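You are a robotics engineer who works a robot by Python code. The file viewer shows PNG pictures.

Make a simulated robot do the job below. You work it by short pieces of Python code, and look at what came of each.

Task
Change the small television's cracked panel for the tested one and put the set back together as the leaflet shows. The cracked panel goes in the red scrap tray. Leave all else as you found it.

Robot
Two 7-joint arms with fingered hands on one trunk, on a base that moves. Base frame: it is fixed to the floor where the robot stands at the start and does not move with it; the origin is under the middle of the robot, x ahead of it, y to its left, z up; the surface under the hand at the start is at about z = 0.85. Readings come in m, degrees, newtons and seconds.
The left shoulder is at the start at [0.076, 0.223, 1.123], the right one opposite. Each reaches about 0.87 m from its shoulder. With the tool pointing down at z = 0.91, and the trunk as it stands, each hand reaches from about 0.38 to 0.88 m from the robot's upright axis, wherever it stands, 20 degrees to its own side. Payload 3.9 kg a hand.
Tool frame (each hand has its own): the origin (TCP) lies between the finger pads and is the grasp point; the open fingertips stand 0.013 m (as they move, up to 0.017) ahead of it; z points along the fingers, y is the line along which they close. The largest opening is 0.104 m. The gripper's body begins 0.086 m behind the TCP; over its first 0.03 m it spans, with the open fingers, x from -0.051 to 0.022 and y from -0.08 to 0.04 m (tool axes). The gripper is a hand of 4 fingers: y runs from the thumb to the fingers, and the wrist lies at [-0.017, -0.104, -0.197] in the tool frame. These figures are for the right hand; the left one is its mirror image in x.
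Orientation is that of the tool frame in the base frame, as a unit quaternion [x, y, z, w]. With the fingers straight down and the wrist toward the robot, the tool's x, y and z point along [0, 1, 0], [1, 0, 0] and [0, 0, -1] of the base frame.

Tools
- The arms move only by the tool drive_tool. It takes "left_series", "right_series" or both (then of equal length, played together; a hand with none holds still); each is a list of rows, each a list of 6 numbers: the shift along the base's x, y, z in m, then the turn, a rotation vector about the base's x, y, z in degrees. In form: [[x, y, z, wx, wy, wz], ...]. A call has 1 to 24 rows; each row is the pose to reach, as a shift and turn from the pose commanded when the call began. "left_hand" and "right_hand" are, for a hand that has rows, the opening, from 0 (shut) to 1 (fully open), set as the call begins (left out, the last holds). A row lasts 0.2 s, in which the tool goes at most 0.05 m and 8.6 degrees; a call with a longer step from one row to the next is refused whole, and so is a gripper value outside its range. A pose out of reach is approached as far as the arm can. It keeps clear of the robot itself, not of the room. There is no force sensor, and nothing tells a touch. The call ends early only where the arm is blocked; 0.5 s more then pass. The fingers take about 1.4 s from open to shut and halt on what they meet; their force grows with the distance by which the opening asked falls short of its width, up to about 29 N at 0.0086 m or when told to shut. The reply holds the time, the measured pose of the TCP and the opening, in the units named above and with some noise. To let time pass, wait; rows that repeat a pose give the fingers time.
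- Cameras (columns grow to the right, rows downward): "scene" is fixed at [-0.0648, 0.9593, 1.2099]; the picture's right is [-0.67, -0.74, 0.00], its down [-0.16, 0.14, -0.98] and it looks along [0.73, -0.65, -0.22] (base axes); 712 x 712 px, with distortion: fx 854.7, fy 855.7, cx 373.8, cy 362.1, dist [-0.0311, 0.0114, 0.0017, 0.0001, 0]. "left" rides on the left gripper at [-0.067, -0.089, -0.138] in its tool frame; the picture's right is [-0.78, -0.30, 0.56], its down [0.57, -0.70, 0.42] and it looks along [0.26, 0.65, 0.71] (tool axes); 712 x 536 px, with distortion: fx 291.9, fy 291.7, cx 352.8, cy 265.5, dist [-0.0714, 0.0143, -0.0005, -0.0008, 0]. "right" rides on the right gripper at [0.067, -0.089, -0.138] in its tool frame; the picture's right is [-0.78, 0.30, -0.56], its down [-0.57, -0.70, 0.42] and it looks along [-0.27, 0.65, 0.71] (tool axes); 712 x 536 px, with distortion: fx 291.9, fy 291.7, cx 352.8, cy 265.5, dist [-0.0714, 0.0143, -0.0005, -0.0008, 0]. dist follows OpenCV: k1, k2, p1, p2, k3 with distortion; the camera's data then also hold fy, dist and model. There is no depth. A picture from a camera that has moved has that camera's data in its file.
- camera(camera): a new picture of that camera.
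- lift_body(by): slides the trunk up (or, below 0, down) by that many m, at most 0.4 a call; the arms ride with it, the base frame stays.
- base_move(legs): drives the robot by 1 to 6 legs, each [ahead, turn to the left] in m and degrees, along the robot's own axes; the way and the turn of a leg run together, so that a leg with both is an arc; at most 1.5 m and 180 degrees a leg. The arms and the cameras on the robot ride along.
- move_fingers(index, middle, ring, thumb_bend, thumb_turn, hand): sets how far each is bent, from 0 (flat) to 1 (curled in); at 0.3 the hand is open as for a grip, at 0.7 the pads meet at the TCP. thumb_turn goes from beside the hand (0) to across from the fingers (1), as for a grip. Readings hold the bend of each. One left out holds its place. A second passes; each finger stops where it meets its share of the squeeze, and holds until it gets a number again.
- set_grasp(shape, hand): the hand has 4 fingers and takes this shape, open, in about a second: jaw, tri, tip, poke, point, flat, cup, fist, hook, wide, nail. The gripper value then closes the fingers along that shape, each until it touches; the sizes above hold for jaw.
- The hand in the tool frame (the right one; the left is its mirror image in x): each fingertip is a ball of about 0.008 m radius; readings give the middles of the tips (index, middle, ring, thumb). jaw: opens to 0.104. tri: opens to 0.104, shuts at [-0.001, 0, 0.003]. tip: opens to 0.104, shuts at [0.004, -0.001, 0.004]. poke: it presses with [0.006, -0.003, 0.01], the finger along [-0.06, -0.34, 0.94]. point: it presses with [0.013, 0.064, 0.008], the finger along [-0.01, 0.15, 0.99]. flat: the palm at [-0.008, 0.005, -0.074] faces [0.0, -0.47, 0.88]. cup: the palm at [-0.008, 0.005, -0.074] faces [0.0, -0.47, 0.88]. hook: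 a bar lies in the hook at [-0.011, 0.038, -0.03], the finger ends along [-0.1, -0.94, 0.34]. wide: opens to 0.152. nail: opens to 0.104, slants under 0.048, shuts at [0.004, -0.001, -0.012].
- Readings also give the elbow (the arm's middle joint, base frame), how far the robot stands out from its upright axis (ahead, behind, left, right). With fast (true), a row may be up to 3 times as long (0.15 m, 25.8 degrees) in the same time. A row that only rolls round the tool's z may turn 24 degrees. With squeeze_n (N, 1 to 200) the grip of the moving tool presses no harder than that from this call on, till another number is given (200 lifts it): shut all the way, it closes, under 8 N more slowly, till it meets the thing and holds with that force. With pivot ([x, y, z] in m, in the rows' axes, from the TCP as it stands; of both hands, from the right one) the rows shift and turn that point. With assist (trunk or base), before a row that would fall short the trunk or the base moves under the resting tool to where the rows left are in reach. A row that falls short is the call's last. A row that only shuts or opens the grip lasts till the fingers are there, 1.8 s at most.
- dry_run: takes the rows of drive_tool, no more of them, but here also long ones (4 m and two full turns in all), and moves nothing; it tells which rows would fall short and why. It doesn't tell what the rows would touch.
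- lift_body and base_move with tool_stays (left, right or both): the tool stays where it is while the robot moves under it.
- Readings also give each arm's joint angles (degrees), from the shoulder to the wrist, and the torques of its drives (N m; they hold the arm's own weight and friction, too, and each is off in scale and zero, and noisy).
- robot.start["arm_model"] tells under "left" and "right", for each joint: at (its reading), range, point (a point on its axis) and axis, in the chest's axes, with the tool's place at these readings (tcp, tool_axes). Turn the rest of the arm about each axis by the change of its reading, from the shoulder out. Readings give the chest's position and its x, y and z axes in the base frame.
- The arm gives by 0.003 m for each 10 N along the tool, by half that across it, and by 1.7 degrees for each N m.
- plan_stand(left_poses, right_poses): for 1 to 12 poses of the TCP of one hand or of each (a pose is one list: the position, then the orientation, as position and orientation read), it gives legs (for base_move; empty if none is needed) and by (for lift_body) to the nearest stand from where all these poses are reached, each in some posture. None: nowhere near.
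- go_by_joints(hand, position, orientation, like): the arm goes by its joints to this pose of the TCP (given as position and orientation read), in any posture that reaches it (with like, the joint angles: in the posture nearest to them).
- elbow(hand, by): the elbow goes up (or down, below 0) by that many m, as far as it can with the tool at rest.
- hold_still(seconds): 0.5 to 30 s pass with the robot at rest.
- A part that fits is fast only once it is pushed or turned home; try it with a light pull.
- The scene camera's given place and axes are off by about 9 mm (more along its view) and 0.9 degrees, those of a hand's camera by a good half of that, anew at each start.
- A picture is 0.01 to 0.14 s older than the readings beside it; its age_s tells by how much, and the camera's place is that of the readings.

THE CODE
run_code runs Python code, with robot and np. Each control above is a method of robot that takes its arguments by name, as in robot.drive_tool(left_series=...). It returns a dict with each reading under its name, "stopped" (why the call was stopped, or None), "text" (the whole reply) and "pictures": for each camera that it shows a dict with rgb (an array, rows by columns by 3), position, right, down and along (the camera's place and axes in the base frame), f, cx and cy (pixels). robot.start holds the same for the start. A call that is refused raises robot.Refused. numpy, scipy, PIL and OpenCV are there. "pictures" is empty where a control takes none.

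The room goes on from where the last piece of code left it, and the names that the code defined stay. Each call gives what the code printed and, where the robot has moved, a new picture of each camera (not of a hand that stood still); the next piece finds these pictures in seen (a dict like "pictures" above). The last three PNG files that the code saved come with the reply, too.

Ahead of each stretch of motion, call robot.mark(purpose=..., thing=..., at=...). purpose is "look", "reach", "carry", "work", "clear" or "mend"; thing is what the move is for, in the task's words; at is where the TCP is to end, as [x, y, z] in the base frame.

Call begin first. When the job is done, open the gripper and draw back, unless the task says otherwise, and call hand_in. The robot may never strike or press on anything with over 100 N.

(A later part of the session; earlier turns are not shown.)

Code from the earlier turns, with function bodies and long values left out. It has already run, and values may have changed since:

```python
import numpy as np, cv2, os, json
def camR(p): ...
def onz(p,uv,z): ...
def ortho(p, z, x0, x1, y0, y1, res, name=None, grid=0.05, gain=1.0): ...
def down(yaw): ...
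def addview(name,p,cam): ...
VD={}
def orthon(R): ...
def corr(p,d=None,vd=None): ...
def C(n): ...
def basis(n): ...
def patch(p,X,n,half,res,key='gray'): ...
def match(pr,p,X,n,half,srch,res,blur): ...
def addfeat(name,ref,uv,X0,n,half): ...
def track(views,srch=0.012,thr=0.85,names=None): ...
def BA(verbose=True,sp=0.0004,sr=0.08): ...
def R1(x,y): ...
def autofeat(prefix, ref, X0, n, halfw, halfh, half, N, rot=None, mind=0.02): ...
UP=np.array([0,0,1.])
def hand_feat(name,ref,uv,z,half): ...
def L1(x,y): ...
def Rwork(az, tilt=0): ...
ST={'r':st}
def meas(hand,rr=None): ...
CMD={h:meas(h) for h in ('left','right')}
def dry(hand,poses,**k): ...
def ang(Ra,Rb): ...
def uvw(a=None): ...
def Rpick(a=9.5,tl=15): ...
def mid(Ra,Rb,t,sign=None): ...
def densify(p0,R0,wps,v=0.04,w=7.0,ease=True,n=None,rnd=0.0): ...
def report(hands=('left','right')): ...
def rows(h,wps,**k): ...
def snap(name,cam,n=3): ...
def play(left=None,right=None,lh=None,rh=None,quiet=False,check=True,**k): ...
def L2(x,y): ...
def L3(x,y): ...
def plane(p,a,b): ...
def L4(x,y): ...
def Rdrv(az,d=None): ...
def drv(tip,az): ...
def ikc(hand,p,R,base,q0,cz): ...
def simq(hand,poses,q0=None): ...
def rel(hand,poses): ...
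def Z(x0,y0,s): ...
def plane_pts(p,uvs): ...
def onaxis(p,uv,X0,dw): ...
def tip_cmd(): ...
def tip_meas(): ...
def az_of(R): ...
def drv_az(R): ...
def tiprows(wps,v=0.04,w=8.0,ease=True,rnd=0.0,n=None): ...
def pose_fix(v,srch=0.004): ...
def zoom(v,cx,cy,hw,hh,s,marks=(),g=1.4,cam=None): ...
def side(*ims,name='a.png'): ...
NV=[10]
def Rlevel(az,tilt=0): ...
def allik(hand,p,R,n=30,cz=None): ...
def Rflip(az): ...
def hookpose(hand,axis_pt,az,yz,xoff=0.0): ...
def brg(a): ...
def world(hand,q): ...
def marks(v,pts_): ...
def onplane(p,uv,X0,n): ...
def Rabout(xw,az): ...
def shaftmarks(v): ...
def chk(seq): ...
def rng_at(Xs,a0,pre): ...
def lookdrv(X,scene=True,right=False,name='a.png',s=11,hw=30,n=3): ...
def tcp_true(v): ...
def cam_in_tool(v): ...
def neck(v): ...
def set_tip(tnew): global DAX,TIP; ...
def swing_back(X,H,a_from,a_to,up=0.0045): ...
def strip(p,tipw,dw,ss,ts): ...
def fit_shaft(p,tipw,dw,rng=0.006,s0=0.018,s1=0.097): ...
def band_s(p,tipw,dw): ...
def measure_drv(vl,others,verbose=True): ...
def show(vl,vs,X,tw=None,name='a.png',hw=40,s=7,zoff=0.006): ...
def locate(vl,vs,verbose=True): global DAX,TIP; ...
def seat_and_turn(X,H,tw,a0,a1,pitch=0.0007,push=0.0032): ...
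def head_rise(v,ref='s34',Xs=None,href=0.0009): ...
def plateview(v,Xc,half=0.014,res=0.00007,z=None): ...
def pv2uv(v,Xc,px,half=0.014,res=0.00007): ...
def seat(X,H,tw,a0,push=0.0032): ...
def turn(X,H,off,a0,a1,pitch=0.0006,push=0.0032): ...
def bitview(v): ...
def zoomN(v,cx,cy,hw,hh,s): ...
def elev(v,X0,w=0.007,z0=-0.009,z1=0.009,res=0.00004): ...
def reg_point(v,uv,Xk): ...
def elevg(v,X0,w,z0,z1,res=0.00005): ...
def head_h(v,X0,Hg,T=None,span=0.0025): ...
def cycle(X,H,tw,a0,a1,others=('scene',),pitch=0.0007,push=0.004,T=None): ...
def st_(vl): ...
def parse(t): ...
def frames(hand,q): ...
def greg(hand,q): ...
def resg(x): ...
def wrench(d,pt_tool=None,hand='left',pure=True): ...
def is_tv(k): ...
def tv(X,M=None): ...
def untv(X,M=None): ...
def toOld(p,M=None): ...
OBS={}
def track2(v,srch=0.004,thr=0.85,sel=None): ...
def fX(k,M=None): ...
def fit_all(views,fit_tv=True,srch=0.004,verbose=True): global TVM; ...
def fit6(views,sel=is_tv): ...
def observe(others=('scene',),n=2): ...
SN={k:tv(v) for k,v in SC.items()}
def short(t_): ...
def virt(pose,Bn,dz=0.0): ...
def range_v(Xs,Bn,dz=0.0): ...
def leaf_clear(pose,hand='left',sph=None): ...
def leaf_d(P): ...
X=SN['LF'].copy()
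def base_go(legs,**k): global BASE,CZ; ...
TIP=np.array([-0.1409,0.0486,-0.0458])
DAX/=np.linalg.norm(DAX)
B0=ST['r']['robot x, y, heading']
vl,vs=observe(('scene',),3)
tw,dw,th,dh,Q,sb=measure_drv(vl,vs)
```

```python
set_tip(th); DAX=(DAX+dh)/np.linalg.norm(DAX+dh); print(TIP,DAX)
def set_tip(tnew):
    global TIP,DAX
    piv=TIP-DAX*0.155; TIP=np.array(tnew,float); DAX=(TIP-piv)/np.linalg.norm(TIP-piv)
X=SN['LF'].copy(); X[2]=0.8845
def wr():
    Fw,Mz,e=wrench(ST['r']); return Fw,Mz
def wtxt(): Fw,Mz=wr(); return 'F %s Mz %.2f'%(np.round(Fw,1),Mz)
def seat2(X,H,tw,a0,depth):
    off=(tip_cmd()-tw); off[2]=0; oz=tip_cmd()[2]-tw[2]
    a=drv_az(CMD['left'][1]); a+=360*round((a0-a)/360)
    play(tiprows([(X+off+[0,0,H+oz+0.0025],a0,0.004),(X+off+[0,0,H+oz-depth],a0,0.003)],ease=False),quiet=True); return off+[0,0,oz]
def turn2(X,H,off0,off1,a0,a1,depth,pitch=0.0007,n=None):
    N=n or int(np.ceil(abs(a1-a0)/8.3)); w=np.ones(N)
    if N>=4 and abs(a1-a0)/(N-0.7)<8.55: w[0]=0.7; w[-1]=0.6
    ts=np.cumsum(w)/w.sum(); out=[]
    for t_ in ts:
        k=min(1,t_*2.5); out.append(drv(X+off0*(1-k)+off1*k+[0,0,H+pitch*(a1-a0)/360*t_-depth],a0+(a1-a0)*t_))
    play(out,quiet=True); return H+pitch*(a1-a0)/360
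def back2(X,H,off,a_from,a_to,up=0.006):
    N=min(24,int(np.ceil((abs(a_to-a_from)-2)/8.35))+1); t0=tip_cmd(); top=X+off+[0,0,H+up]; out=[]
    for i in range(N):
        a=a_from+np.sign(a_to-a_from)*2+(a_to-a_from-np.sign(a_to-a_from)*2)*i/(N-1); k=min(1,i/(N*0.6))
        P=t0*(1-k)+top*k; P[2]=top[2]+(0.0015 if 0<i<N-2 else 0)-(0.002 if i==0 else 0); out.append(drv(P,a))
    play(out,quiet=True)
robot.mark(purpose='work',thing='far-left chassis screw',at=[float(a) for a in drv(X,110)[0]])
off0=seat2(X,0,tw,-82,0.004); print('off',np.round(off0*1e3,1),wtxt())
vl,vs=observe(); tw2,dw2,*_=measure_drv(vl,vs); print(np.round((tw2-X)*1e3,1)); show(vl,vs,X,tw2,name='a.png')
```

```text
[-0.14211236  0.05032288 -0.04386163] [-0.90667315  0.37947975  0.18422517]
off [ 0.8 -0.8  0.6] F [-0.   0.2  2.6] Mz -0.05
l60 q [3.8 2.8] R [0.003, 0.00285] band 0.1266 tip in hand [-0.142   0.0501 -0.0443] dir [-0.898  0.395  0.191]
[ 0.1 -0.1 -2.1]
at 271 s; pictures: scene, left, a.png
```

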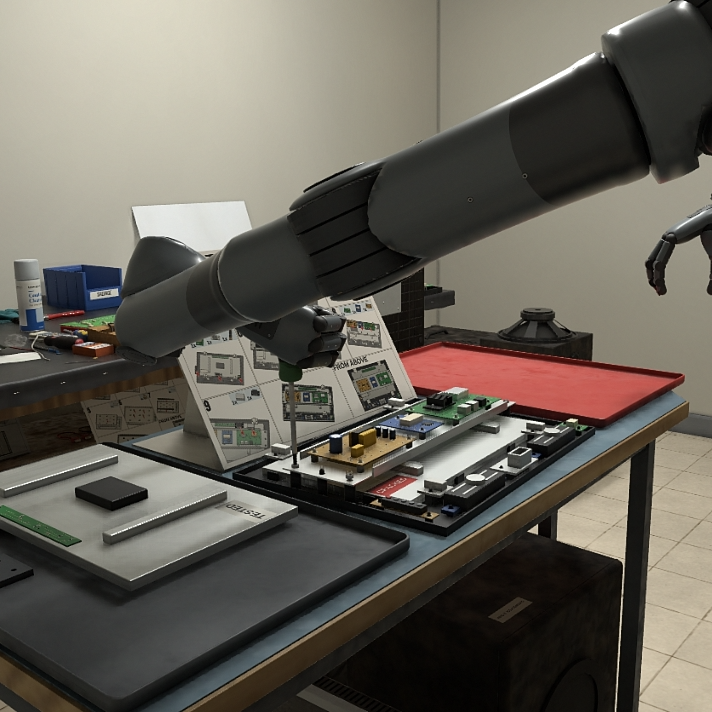

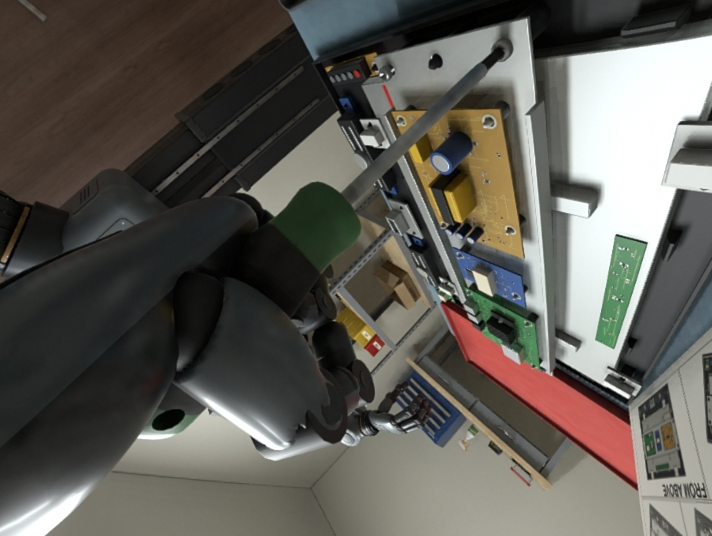

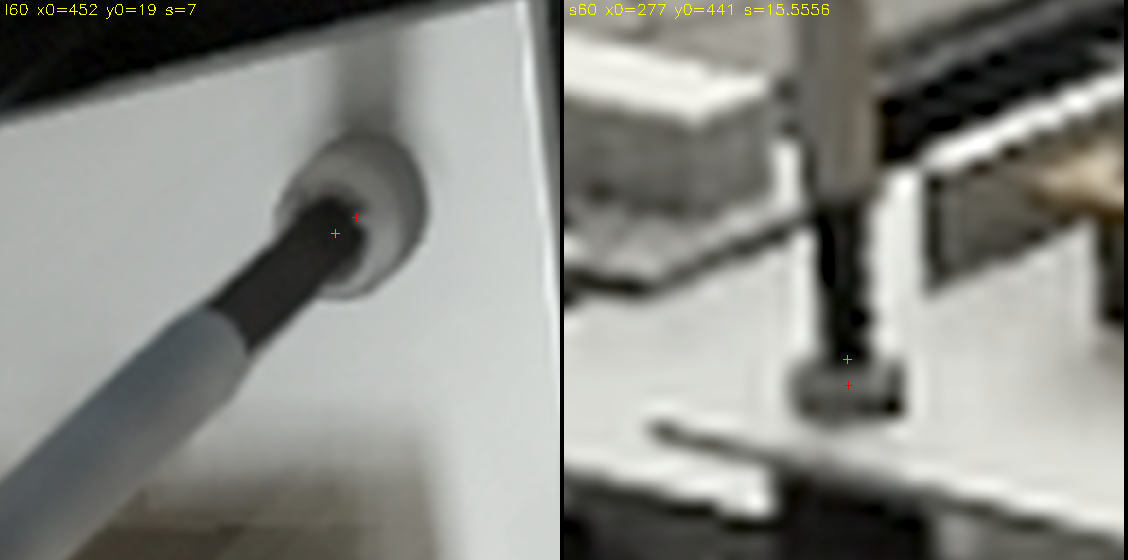

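```python
A0,A1=-82,110
H=turn2(X,0,off0,np.array([0,0,0.0]),A0,A1,0.005); print(wtxt()); report(['left'])
vl,vs=observe(); tw2,dw2,*_=measure_drv(vl,vs); print(np.round((tw2-X)*1e3,1)); show(vl,vs,X,tw2,name='a.png')
```

```text
F [-0.1 -0.4  5.2] Mz -0.02
left p [0.681  0.4683 1.022 ] err mm [-1.8 -0.6  2.3] deg [-0.07 -0.5   0.24] w 0.0114 q [72.0, 42.4, -94.9, 91.1, 36.3, -115.2, 36.9] tq [14.8, 5.22, 6.27, -0.01, -0.6, -0.22, 0.09]
t 276.5 stopped None chest [0.116, 0.1721, 1.2807]
l61 q [3.2 2.9] R [0.003, 0.00285] band 0.1267 tip in hand [-0.1409  0.0512 -0.0422] dir [-0.894  0.399  0.202]
[ 0.8  0.1 -1.8]
at 276 s; pictures: scene, left, a.png
```

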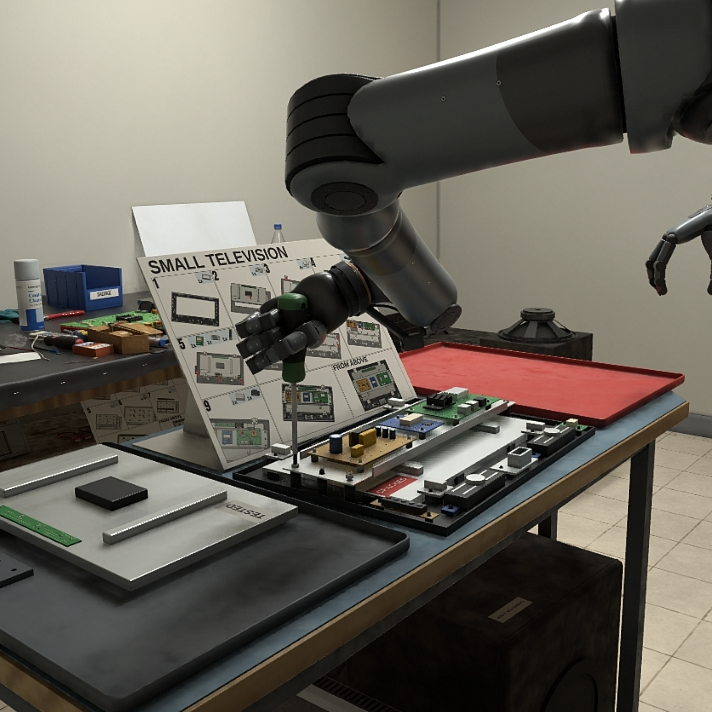

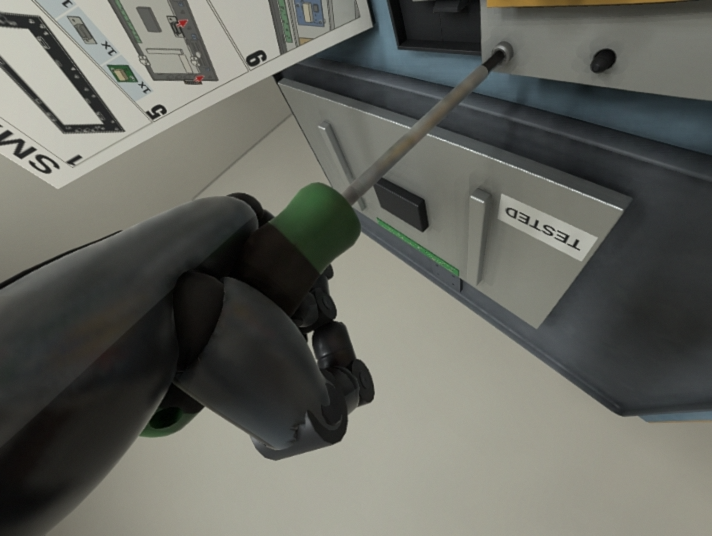

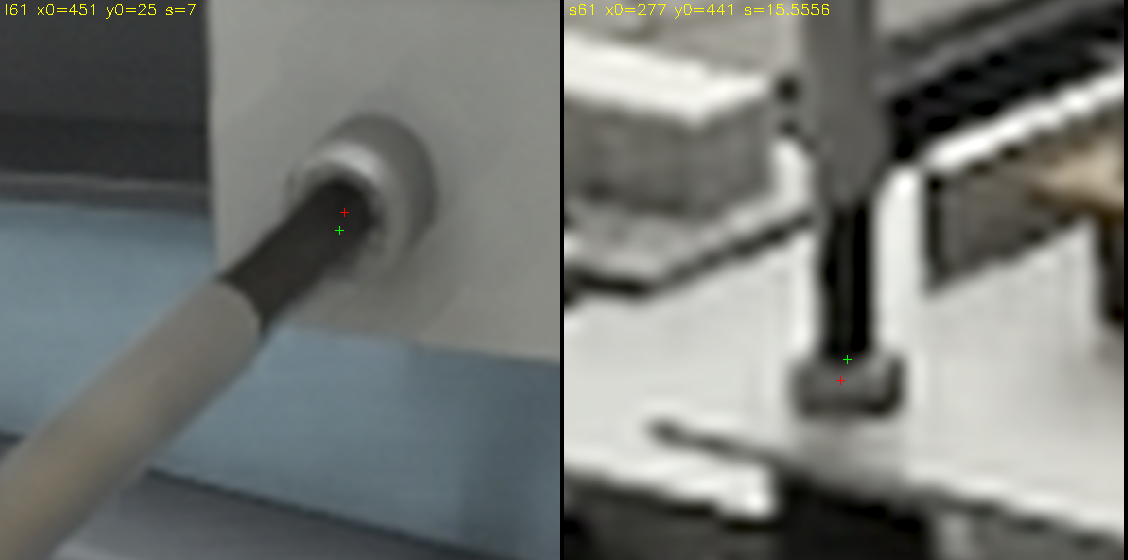

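```python
TLF=elevg('l60',X,0.005,-0.0075,-0.002)
back2(X,H,off0,A1,A0,up=0.006); print(wtxt())
vl,vs=observe(); tw=locate(vl,vs); print(np.round((tw-X)*1e3,1))
print(head_h(vl,X,H,TLF),head_h('l59b',X,0,TLF),head_h('l60',X,0,TLF), head_h(vl,X,H))
side(elev('l59b',X),elev('l60',X),elev(vl,X),elev('s59',X),elev(vs[0],X),name='a.png')
```

```text
F [-0.1  0.3  0.3] Mz 0.00
l62 q [3.7 2.9] R [0.003, 0.00285] band 0.1265 tip in hand [-0.1405  0.0517 -0.04  ] dir [-0.892  0.397  0.215]
[-1.1 -3.8  6. ]
(0.000823333333333333, -0.00014999999999999996, 0.9409618377685547) (0.0004499999999999999, 0.00025, 0.9158069491386414) (0.0, 0.0, 1.0) (0.0013733333333333332, 0.00010000000000000005, 0.9368973970413208)
at 282 s; pictures: scene, left, a.png
```

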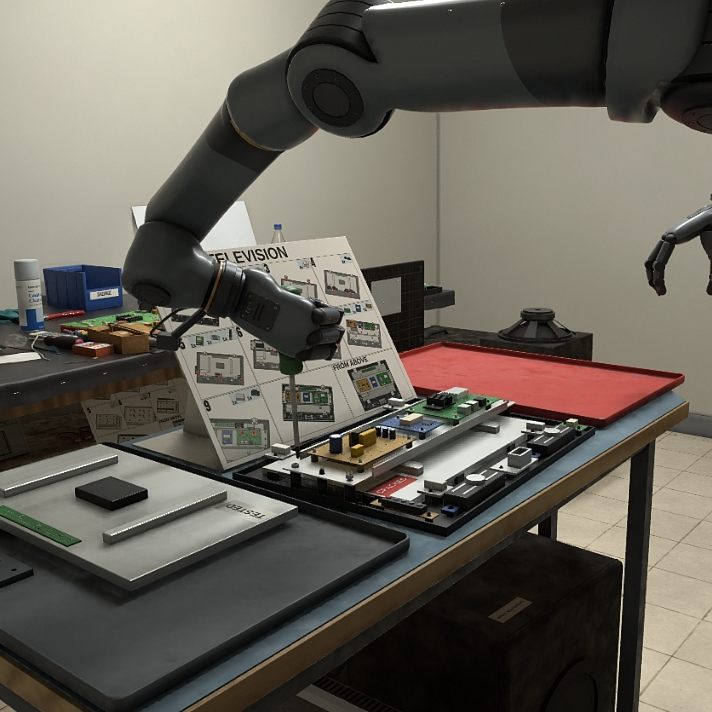

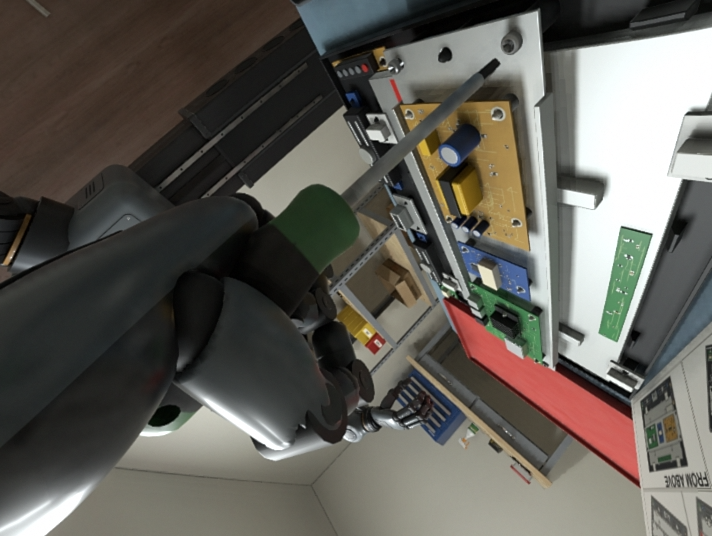

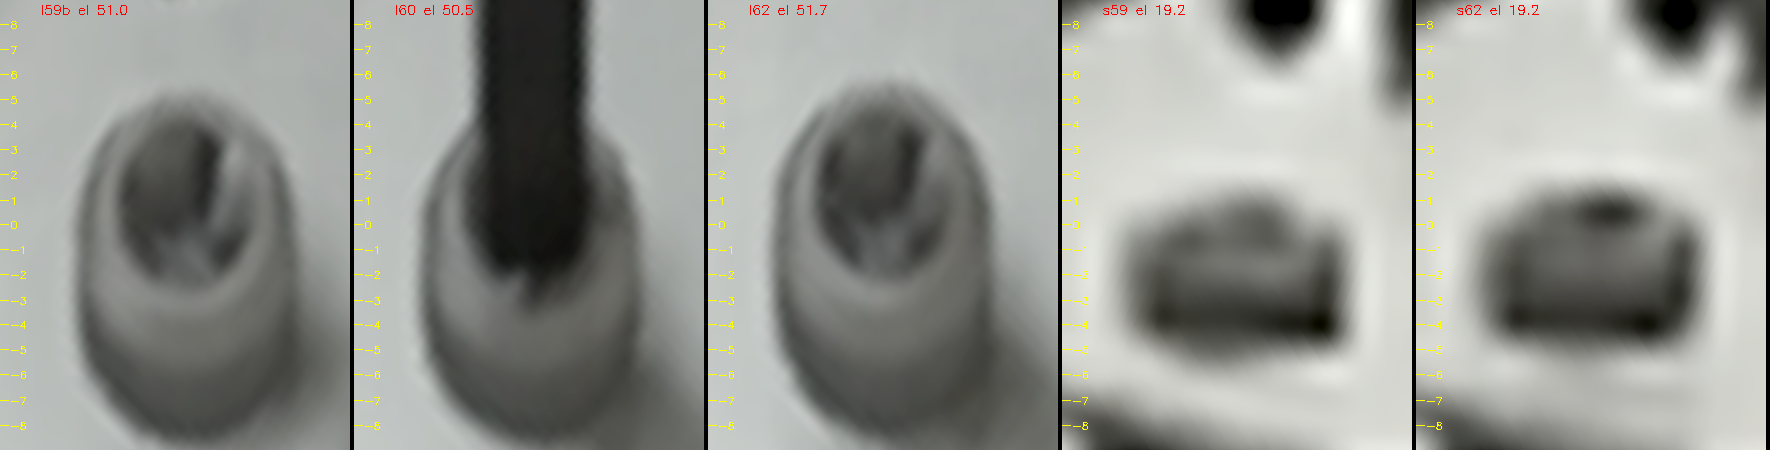

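```python
TLF=elevg('l59b',X,0.005,-0.0075,-0.002)
HIST=[]
def stroke(X,H,tw,a0,a1,T,depth=0.0042,others=('scene',),steps=1,mzmax=0.45,swing=True):
    off0=seat2(X,H,tw,a0,depth-0.0003); Fs,_=wr()
    if np.hypot(Fs[0],Fs[1])>2.5 or Fs[2]>8: raise RuntimeError('seat doubtful '+wtxt())
    edges=np.linspace(a0,a1,steps+1); Hx=H; log=[]; o=off0; dz=np.array([0,0,off0[2]*0.5]); jam=False
    for i in range(steps):
        o1=off0*max(0,1-2.5*(i+1)/steps)*[1,1,0]+dz
        Hx=turn2(X,Hx,o,o1,edges[i],edges[i+1],depth); o=o1; Fw,Mz=wr(); log.append((np.round(Fw,1).tolist(),round(float(Mz),2)))
        if abs(Mz)>mzmax: jam=True; break
    print('seat F',np.round(Fs,1),'turn',log)
    if jam or not swing: return Hx,edges[i+1],jam
    back2(X,Hx,off0*[1,1,0],a1,a0,up=0.006)
    vl,vs=observe(others); tw=locate(vl,vs,False); h,lat,q=head_h(vl,X,Hx,T)
    print(vl,'H %.2f (expected %.2f) side %.2f q %.2f'%(h*1e3,Hx*1e3,lat*1e3,q),'tip-X',np.round((tw-X)*1e3,1),'TIP',np.round(TIP,4),'t',ST['r']['time_s'])
    HIST.append((vl,h)); return Hx,tw,h
H=0.00037
for i in range(3):
    H,tw,h=stroke(X,H,tw,A0,A1,TLF)
side(*[elev(v,X) for v in ['l62']+[a for a,_ in HIST]],name='a.png')
```

```text
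seat F [ 0.2 -0.2 -0.2] turn [([-0.2, -0.8, 1.0], -0.05)]
l63 H 0.49 (expected 0.74) side -0.40 q 0.97 tip-X [ 1.9 -3.   5.9] TIP [-0.1402  0.0498 -0.0371] t 294.4
seat F [-0.  -0.5  1.3] turn [([0.1, 1.1, 2.3], -0.01)]
l64 H 0.57 (expected 1.12) side -0.50 q 0.99 tip-X [-0.6  0.4  6.4] TIP [-0.1399  0.0511 -0.0388] t 306.4
Traceback (most recent call last):
  File "code119", line 19, in <module>
    H,tw,h=stroke(X,H,tw,A0,A1,TLF)
           ~~~~~~^^^^^^^^^^^^^^^^^^
  File "code119", line 5, in stroke
    if np.hypot(Fs[0],Fs[1])>2.5 or Fs[2]>8: raise RuntimeError('seat doubtful '+wtxt())
                                             ^^^^^^^^^^^^^^^^^^^^^^^^^^^^^^^^^^^^^^^^^^^
RuntimeError: seat doubtful F [-0.6 -1.7  8.1] Mz -0.03
at 308 s; pictures: scene, left
```

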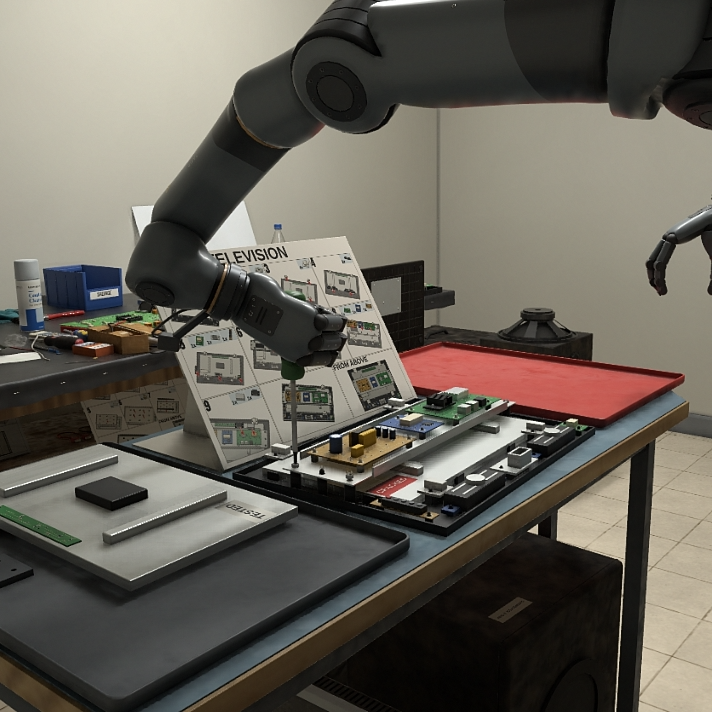

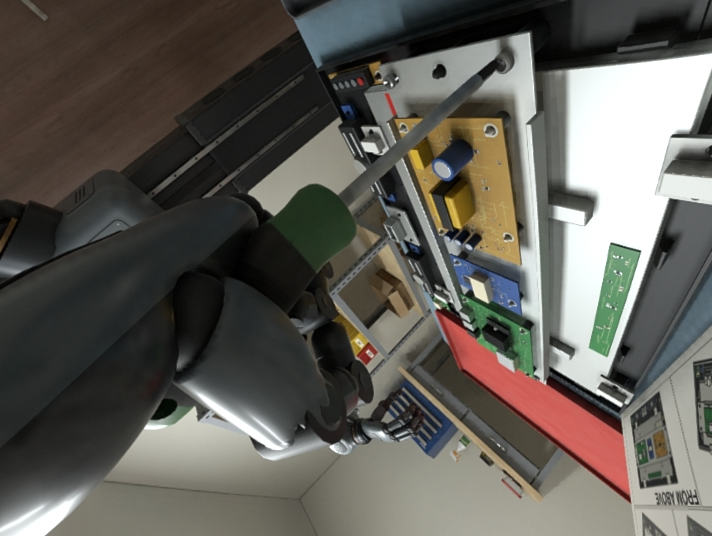

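```python
vl,vs=observe(); tw2,dw2,*_=measure_drv(vl,vs); print(np.round((tw2-X)*1e3,1),dw2); show(vl,vs,X,tw2,name='b.png')
side(*[elev(v,X,res=0.00005) for v in ['l59b','l62','l63','l64',vl]],name='a.png')
side(*[elev(v,X,res=0.00005) for v in ['s59','s62','s63','s64',vs[0]]],name='c.png')
for v in('l59','l62','l63','l64',vl): print(v,len(OBS[v]),np.round(VD[v][:3]*1e3,1),np.round(np.degrees(VD[v][3:]),2))
```

```text
l65 q [3.8 2.9] R [0.003, 0.003] band 0.1261 tip in hand [-0.1402  0.0515 -0.0397] dir [-0.897  0.385  0.219]
[-1.7  0.9  0.2] [ 0.00314768  0.00345185 -0.99998909]
l59 26 [-0.7 -1.3 -0.5] [ 0.3  -0.05  0.14]
l62 29 [-0.8 -1.4  0.5] [ 0.11 -0.01 -0.06]
l63 33 [-0.4 -1.2 -0.2] [ 0.08 -0.03  0.01]
l64 35 [-0.9 -1.2 -0.2] [ 0.15 -0.07  0.06]
l65 32 [-0.7 -1.2  2. ] [ 0.16 -0.15 -0.04]
at 308 s; pictures: b.png, a.png, c.png
```

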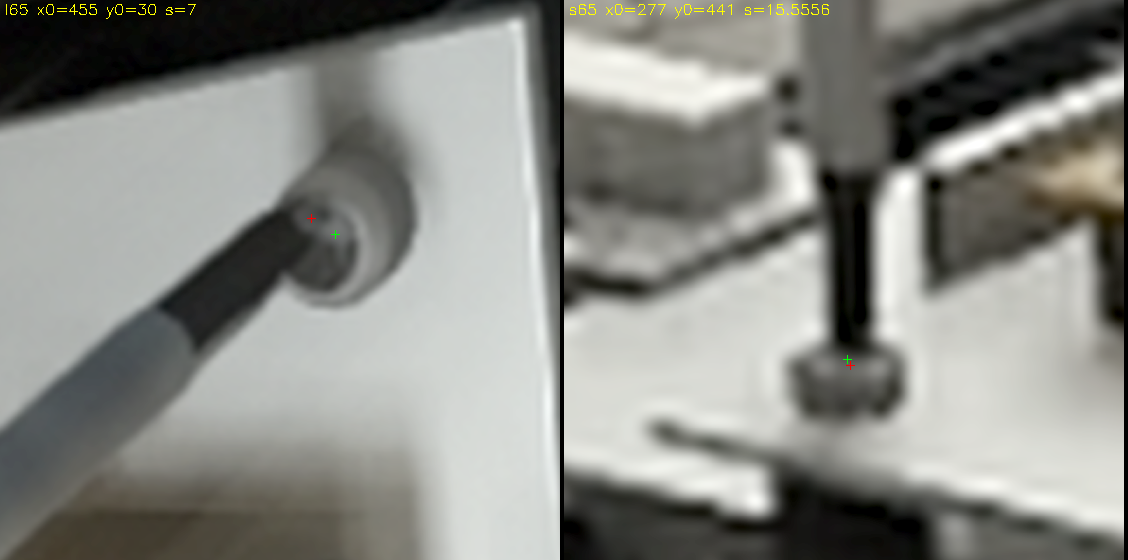

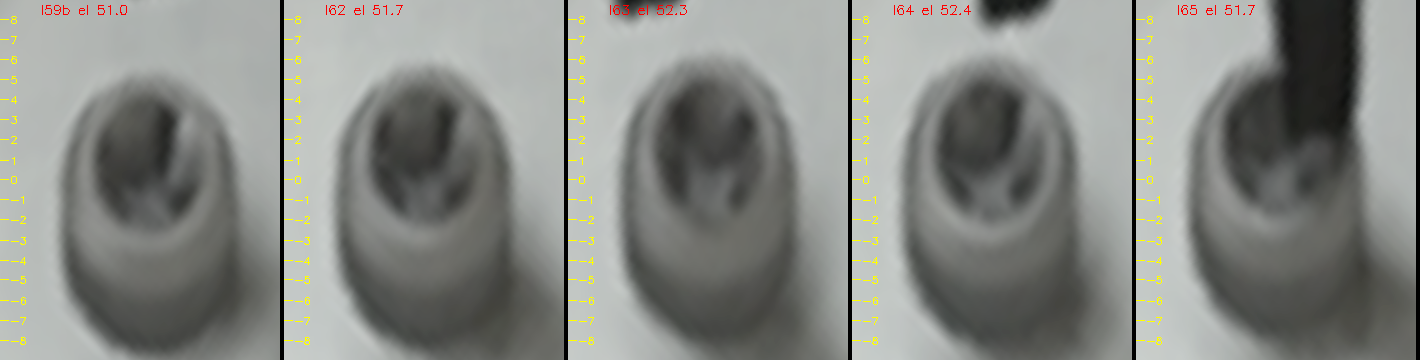

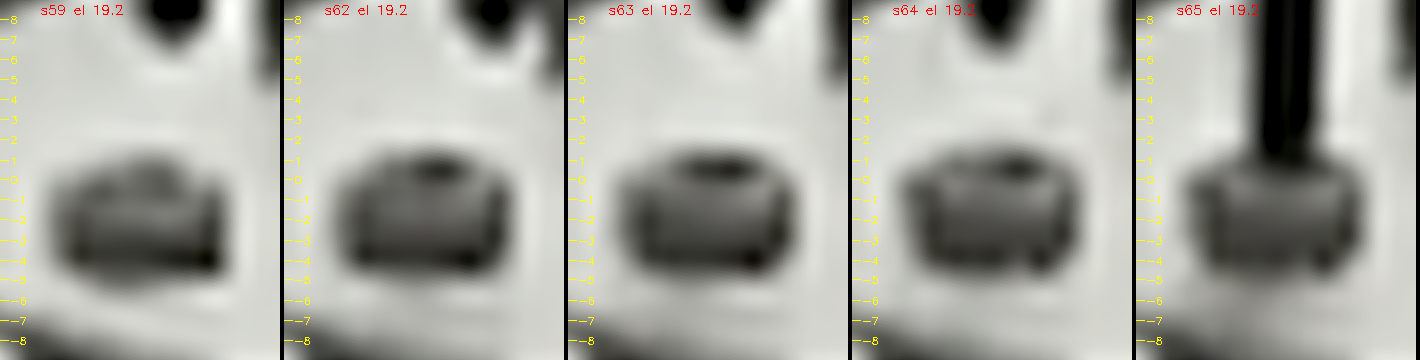

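```python
KZ=2.0e3; ZSEAT=-0.0024
def look_tip(others=('scene',)):
    vl,vs=observe(others); tw,dw,th,dh,Q,sb=measure_drv(vl,vs,False)
    if min(Q)<1.7: raise RuntimeError('shaft fit doubtful %s'%Q)
    return vl,vs,tw
def turn3(X,H,tw,a0,a1,Fdes=4.0,pitch=0.0007,first=True):
    """from a bit that touches the head: centre it, set the push, turn"""
    Fw,_=wr(); t0=tip_cmd(); e=(tw-X)*[1,1,0]; inn=np.linalg.norm(e)<0.0011
    zfree=tw[2]-max(Fw[2],0)/KZ; oz=t0[2]-zfree; zdes=X[2]+H+ZSEAT-Fdes/KZ+oz
    o0=(t0-X)*[1,1,0]+(Fw*[1,1,0]/1200 if inn else -e*1.1); out=[]
    if not inn:
        out.append(drv(np.r_[(X+o0)[:2],tw[2]+oz-0.0002],a0)); out.append(drv(np.r_[(X+o0)[:2],(tw[2]+oz+zdes)/2],a0+np.sign(a1-a0)*1))
    N=int(np.ceil(abs(a1-a0)/8.4)); w=np.ones(N)
    if N>=4 and abs(a1-a0)/(N-0.6)<8.55: w[0]=0.7; w[-1]=0.7
    ts=np.cumsum(w)/w.sum()
    for t_ in ts:
        a=a0+(a1-a0)*t_; k=min(1,abs(a-a0)/90) if first else 0
        out.append(drv(np.r_[(X+o0*(1-k))[:2],zdes+pitch*(a-a0)/360],a))
    play(out,quiet=True); return H+pitch*(a1-a0)/360
H=0.0007
H=turn3(X,H,tw2,A0,A1); vl,vs,t3=look_tip(); print(wtxt(),np.round((t3-X)*1e3,1)); i1=show(vl,vs,X,t3,name=None,hw=30)
back2(X,H,np.zeros(3),A1,A0,up=0.005); vl,vs=observe(); tw=locate(vl,vs); print(np.round((tw-X)*1e3,1),head_h(vl,X,H,TLF))
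side(i1,elev('l64',X),elev(vl,X),name='a.png')
```

```text
F [-0.8 -0.1  2.8] Mz 0.02 [ 0.5 -0.4 -0.6]
l67 q [3.8 2.7] R [0.003, 0.003] band 0.1267 tip in hand [-0.1399  0.0502 -0.0388] dir [-0.897  0.379  0.228]
[0.8 1.6 5.8] (0.000823333333333333, -0.0002999999999999999, 0.9850338101387024)
at 319 s; pictures: scene, left, a.png
```

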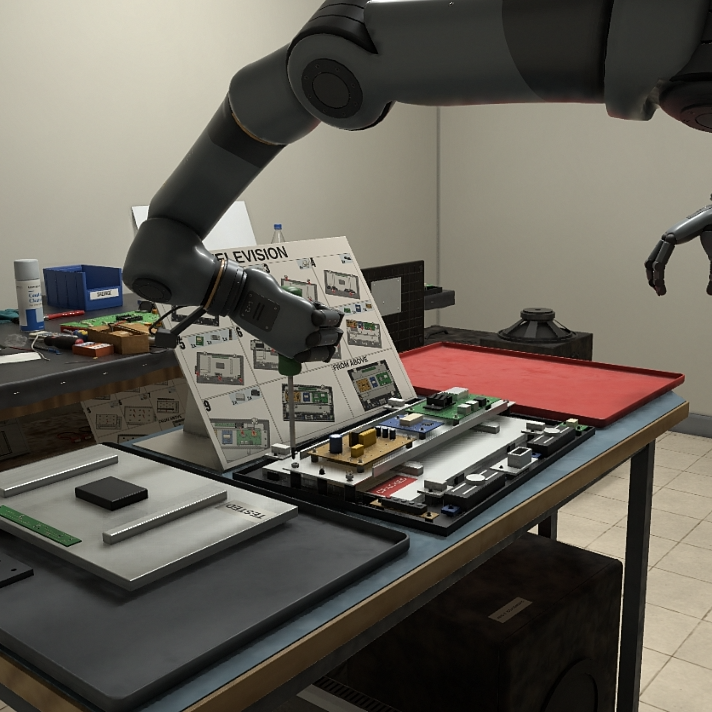

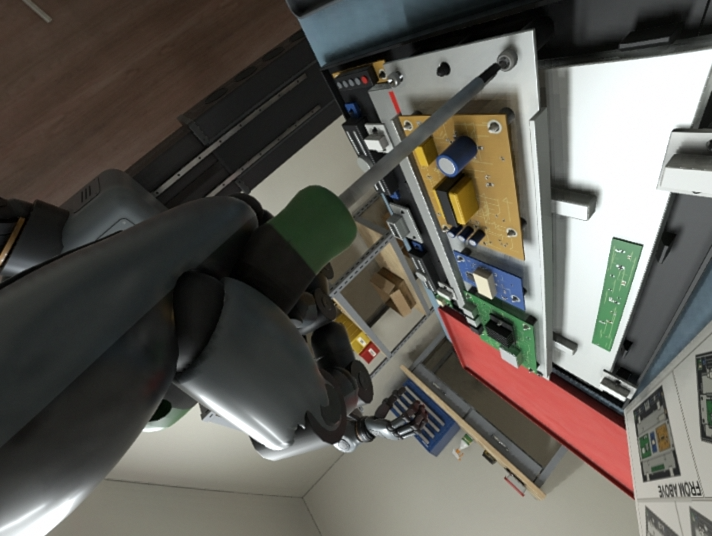

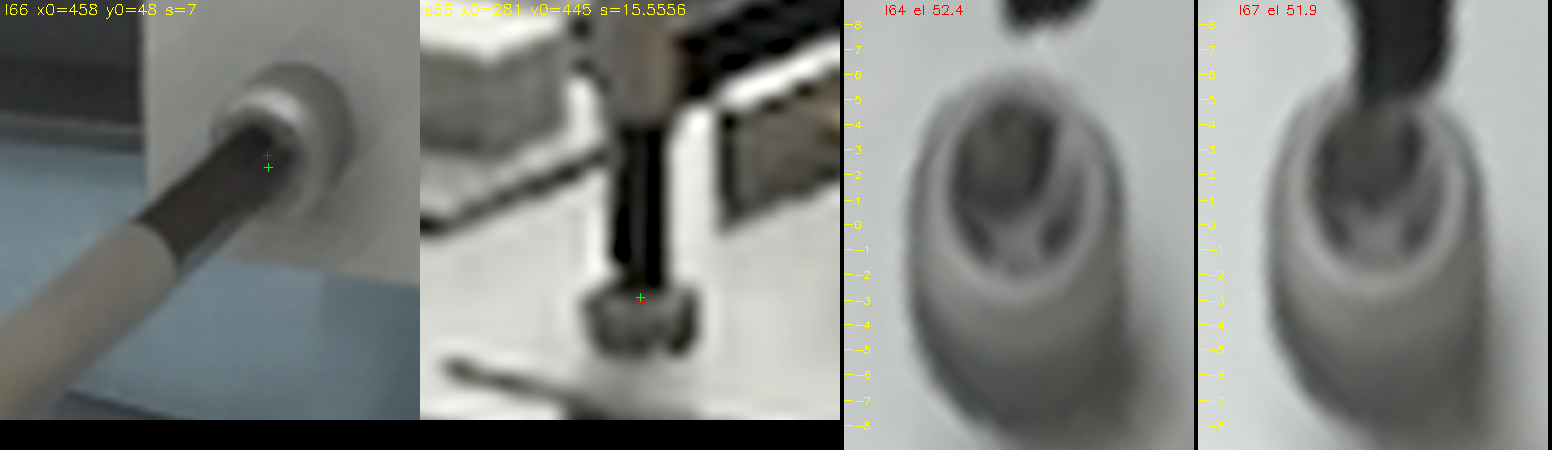

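```python
ZP=0.8805
def local_shift(v,vref,pts,half=0.006,srch=0.002):
    out=[]
    for P in pts:
        m=match(C(vref),C(v),np.array(P),UP,half,srch,0.0001,0.0003)
        if m is None or m[1]<0.8: continue
        out.append(np.r_[(onz(C(v),m[0],P[2])-P)[:2]*1e3,m[1]])
    return np.array(out)
im=ortho(C('l59b'),ZP,0.64,0.73,0.36,0.43,0.00012,grid=0.01); im2=ortho(C('l67'),ZP,0.64,0.73,0.36,0.43,0.00012,grid=0.01); side(im,im2,name='a.png')
```

```text
at 319 s; pictures: a.png
```

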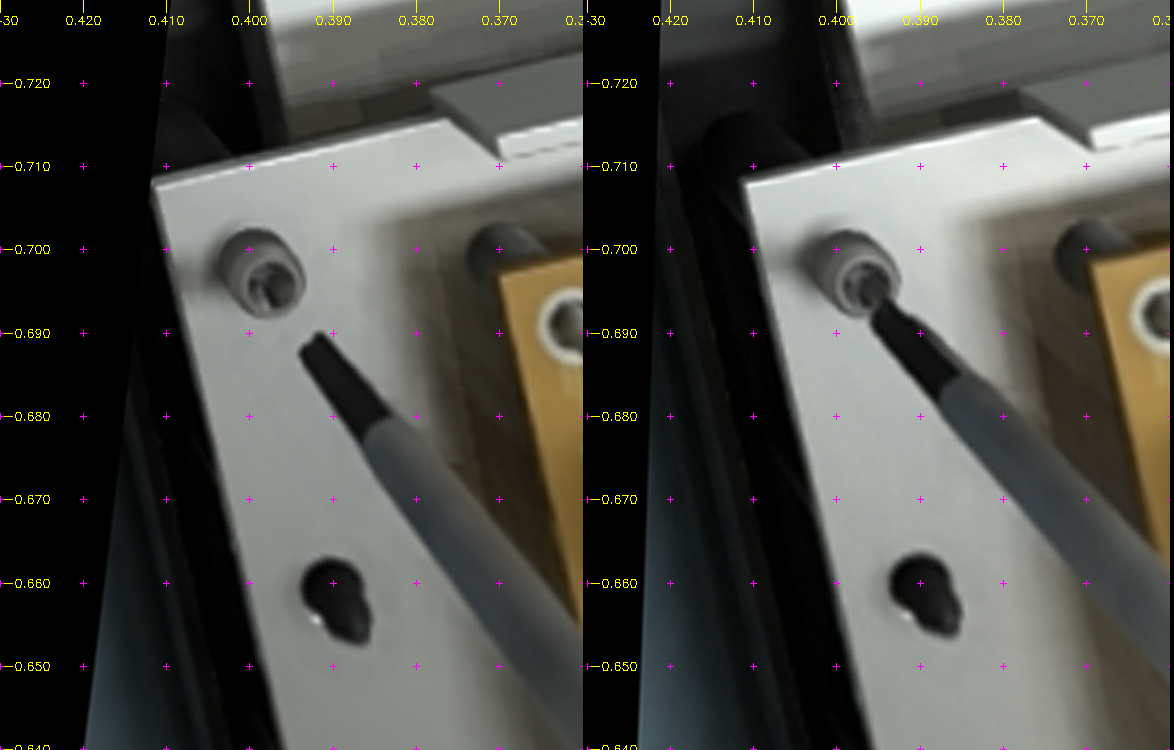

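```python
def reg_local(v,vref,pts,half=0.003):
    sh=local_shift(v,vref,pts,half=half)
    if len(sh)==0: return None
    d=sh[:,:2].mean(0)*1e-3; p=C(v); VD[v]=VD.get(v,np.zeros(6))+np.r_[camR(p)@np.r_[-d,0],0,0,0]; return sh
PTS=[(0.7078,0.4105,ZP),(0.7155,0.3765,ZP),(0.6605,0.3905,ZP)]
for v in('l60','l62','l63','l64','l65','l67'):
    sh=reg_local(v,'l62',PTS) if v!='l62' else None
    print(v,None if sh is None else np.round(sh,2).tolist(),np.round(np.array(head_h(v,X,0.0005,elevg('l62',X,0.005,-0.0075,-0.002)))*[1e3,1e3,1],2))
v='l59b'; sh=reg_local(v,'l62',PTS[1:]); print(v,np.round(sh,2).tolist(),np.round(np.array(head_h(v,X,0.0005,elevg('l62',X,0.005,-0.0075,-0.002)))*[1e3,1e3,1],2))
```

```text
l60 [[0.02, 0.11, 1.0], [-0.06, -0.0, 1.0], [0.0, 0.18, 0.99]] [-0.5   0.    0.94]
l62 None [0. 0. 1.]
l63 [[-0.17, -0.07, 1.0], [-0.17, -0.22, 1.0], [-0.11, -0.06, 0.99]] [ 0.   -0.05  0.96]
l64 [[0.0, -0.04, 1.0], [0.01, -0.07, 1.0], [0.23, 0.04, 0.99]] [0.25 0.   0.99]
l65 [[-0.23, -0.11, 1.0], [-0.12, 0.06, 1.0], [0.07, -0.1, 0.99]] [0.45 0.   0.99]
l67 [[-0.16, 0.14, 1.0], [0.02, 0.11, 1.0], [0.04, 0.11, 0.99]] [0.55 0.   0.99]
l59b [[-0.28, 0.72, 1.0], [-0.43, 0.3, 0.99]] [-0.2  -0.25  0.98]
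at 319 s; pictures: none, as the robot has not moved
```

```python
T62=elevg('l62',X,0.005,-0.0075,-0.002); H62=0.00035
def stroke(X,H,tw,a0,a1,meas_h,Fdes=6.0,others=('scene',),steps=1,mzmax=0.45,pitch=0.0006,dbg=True):
    seat2(X,H,tw,a0,0.003); vl,vs,t1=look_tip(others); s='seat %s %s'%(np.round((t1-X-[0,0,H])*1e3,1),wtxt())
    if np.linalg.norm((t1-X)[:2])>0.0032: raise RuntimeError('missed the head '+s)
    Hx=turn3(X,H,t1,a0,a1,Fdes,pitch); Fw,Mz=wr()
    if dbg: vl,vs,t2=look_tip(others); s+=' | end %s'%np.round((t2-X-[0,0,Hx])*1e3,1)
    print(s,wtxt())
    if abs(Mz)>mzmax: raise RuntimeError('torque')
    back2(X,Hx,OFFB[0],a1,a0,up=0.005)
    vl,vs=observe(others); tw=locate(vl,vs,False); OFFB[0]=(tip_cmd()-tw)*[1,1,0]*0.7; h,lat,q=meas_h(vl,Hx)
    print('  ',vl,'H %.2f (expected %.2f) q %.2f'%(h*1e3,Hx*1e3,q),'tip-X',np.round((tw-X)*1e3,1),'TIP',np.round(TIP,4),'t',ST['r']['time_s'])
    HIST.append((vl,h)); return (h if q>0.85 else Hx),tw
OFFB=[np.zeros(3)]
def mh_LF(v,Hx):
    reg_local(v,'l62',PTS); h,lat,q=head_h(v,X,Hx-H62,T62); return h+H62,lat,q
H=0.0009
for i in range(3):
    H,tw=stroke(X,H,tw,A0,A1,mh_LF)
side(*[elev(v,X) for v in [a for a,_ in HIST[-3:]]],name='a.png')
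```

```text
seat [-0.3 -0.4 -3.1] F [ 0.1 -0.8  2.4] Mz 0.06 | end [ 0.5 -0.1 -2.5] F [-0.2 -0.   4.4] Mz 0.01
   l70 H 1.22 (expected 1.22) q 0.99 tip-X [-2.   2.1  5. ] TIP [-0.14    0.0508 -0.0409] t 330.8
seat [-0.3 -0.5 -1.9] F [-0.  -0.3  0.3] Mz 0.07 | end [ 0.3 -0.5 -2. ] F [-0.2  0.2  4.2] Mz -0.10
   l73 H 1.34 (expected 1.54) q 0.97 tip-X [ 1.8 -1.5  6.1] TIP [-0.1398  0.0496 -0.0397] t 342.4
seat [-0.   0.3 -1.6] F [ 0.  -0.6  3.2] Mz 0.10 | end [ 0.5 -0.4 -1.8] F [-0.2  1.8  7.6] Mz -0.09
   l76 H 1.81 (expected 1.66) q 0.97 tip-X [-0.8 -1.   7. ] TIP [-0.1398  0.0491 -0.0398] t 354.1
at 354 s; pictures: scene, a.png
```

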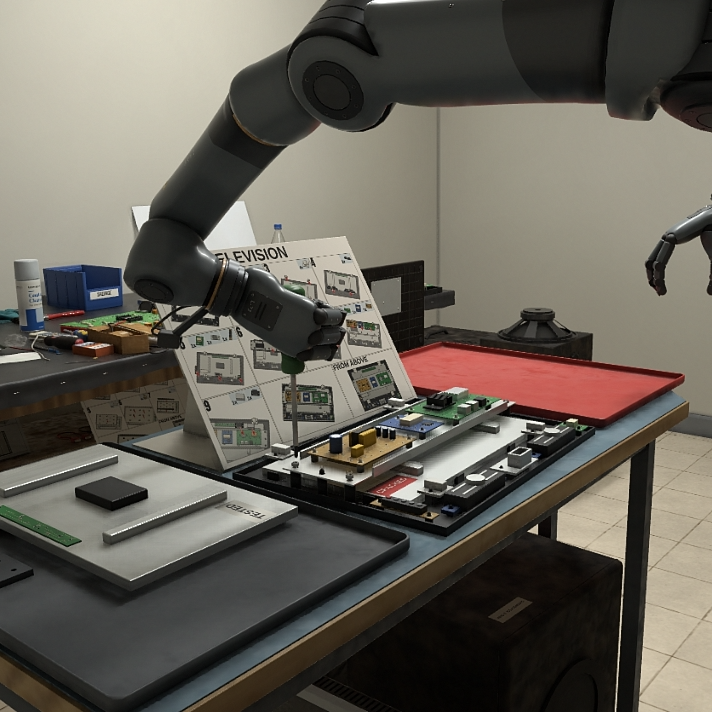

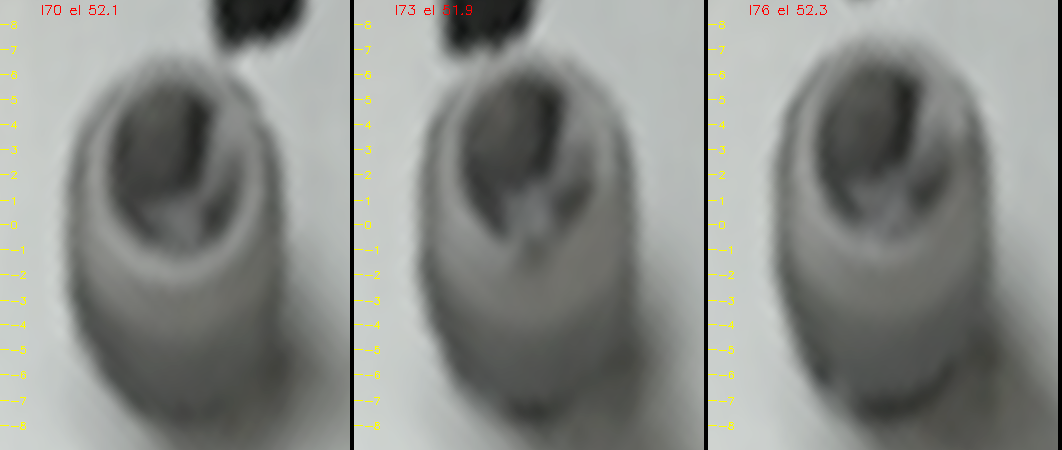

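```python
def head_h2(v,X0,Hg,vref,Href,z0=-0.0045,z1=0.004,span=0.002,Xref=None):
    T=elevg(vref,(X0 if Xref is None else Xref)+[0,0,Href],0.005,z0,z1)
    I=elevg(v,X0+[0,0,Hg],0.0065,z0-span,z1+span); M=cv2.matchTemplate(I,T,cv2.TM_CCOEFF_NORMED); _,mx,_,(i,j)=cv2.minMaxLoc(M)
    return Hg+span-j*0.00005,(i*0.00005-0.0015),mx
for v,hg in(('l59b',0),('l62',.3),('l63',.5),('l64',.7),('l67',.9),('l70',1.2),('l73',1.5),('l76',1.8)):
    print(v,np.round(np.array(head_h2(v,X,hg*1e-3,'l62',H62))*[1e3,1e3,1],2))
def mh_LF(v,Hx):
    reg_local(v,'l62',PTS); return head_h2(v,X,Hx,'l62',H62)
H=head_h2('l76',X,H,'l62',H62)[0]
for i in range(2):
    H,tw=stroke(X,H,tw,A0,A1,mh_LF,Fdes=5.5,dbg=False)
side(*[elev(v,X) for v in [a for a,_ in HIST[-3:]]],elev('s%d'%NV[0],X),name='a.png')
```

```text
l59b [ 0.05 -0.2   0.97]
l62 [0.35 0.   1.  ]
l63 [0.4  0.   0.95]
l64 [ 0.75 -0.05  0.98]
l67 [0.95 0.05 0.97]
l70 [1.4  0.   0.98]
l73 [ 1.7  -0.1   0.97]
l76 [2.15 0.   0.98]
seat [-0.1 -0.4 -3.3] F [-0.  -0.8  1.6] Mz 0.03 F [0.3 1.4 0.5] Mz -0.14
   l78 H 2.53 (expected 2.48) q 0.98 tip-X [-0.  -1.2  6.3] TIP [-0.1386  0.0501 -0.0382] t 365.9
seat [ 0.2 -0.  -2.7] F [-0.1 -0.4  0.6] Mz 0.02 F [0.8 1.  3.4] Mz -0.04
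   l80 H 3.00 (expected 2.85) q 0.97 tip-X [0.1 0.5 8.3] TIP [-0.1389  0.049  -0.0388] t 377.8
at 378 s; pictures: scene, a.png
```

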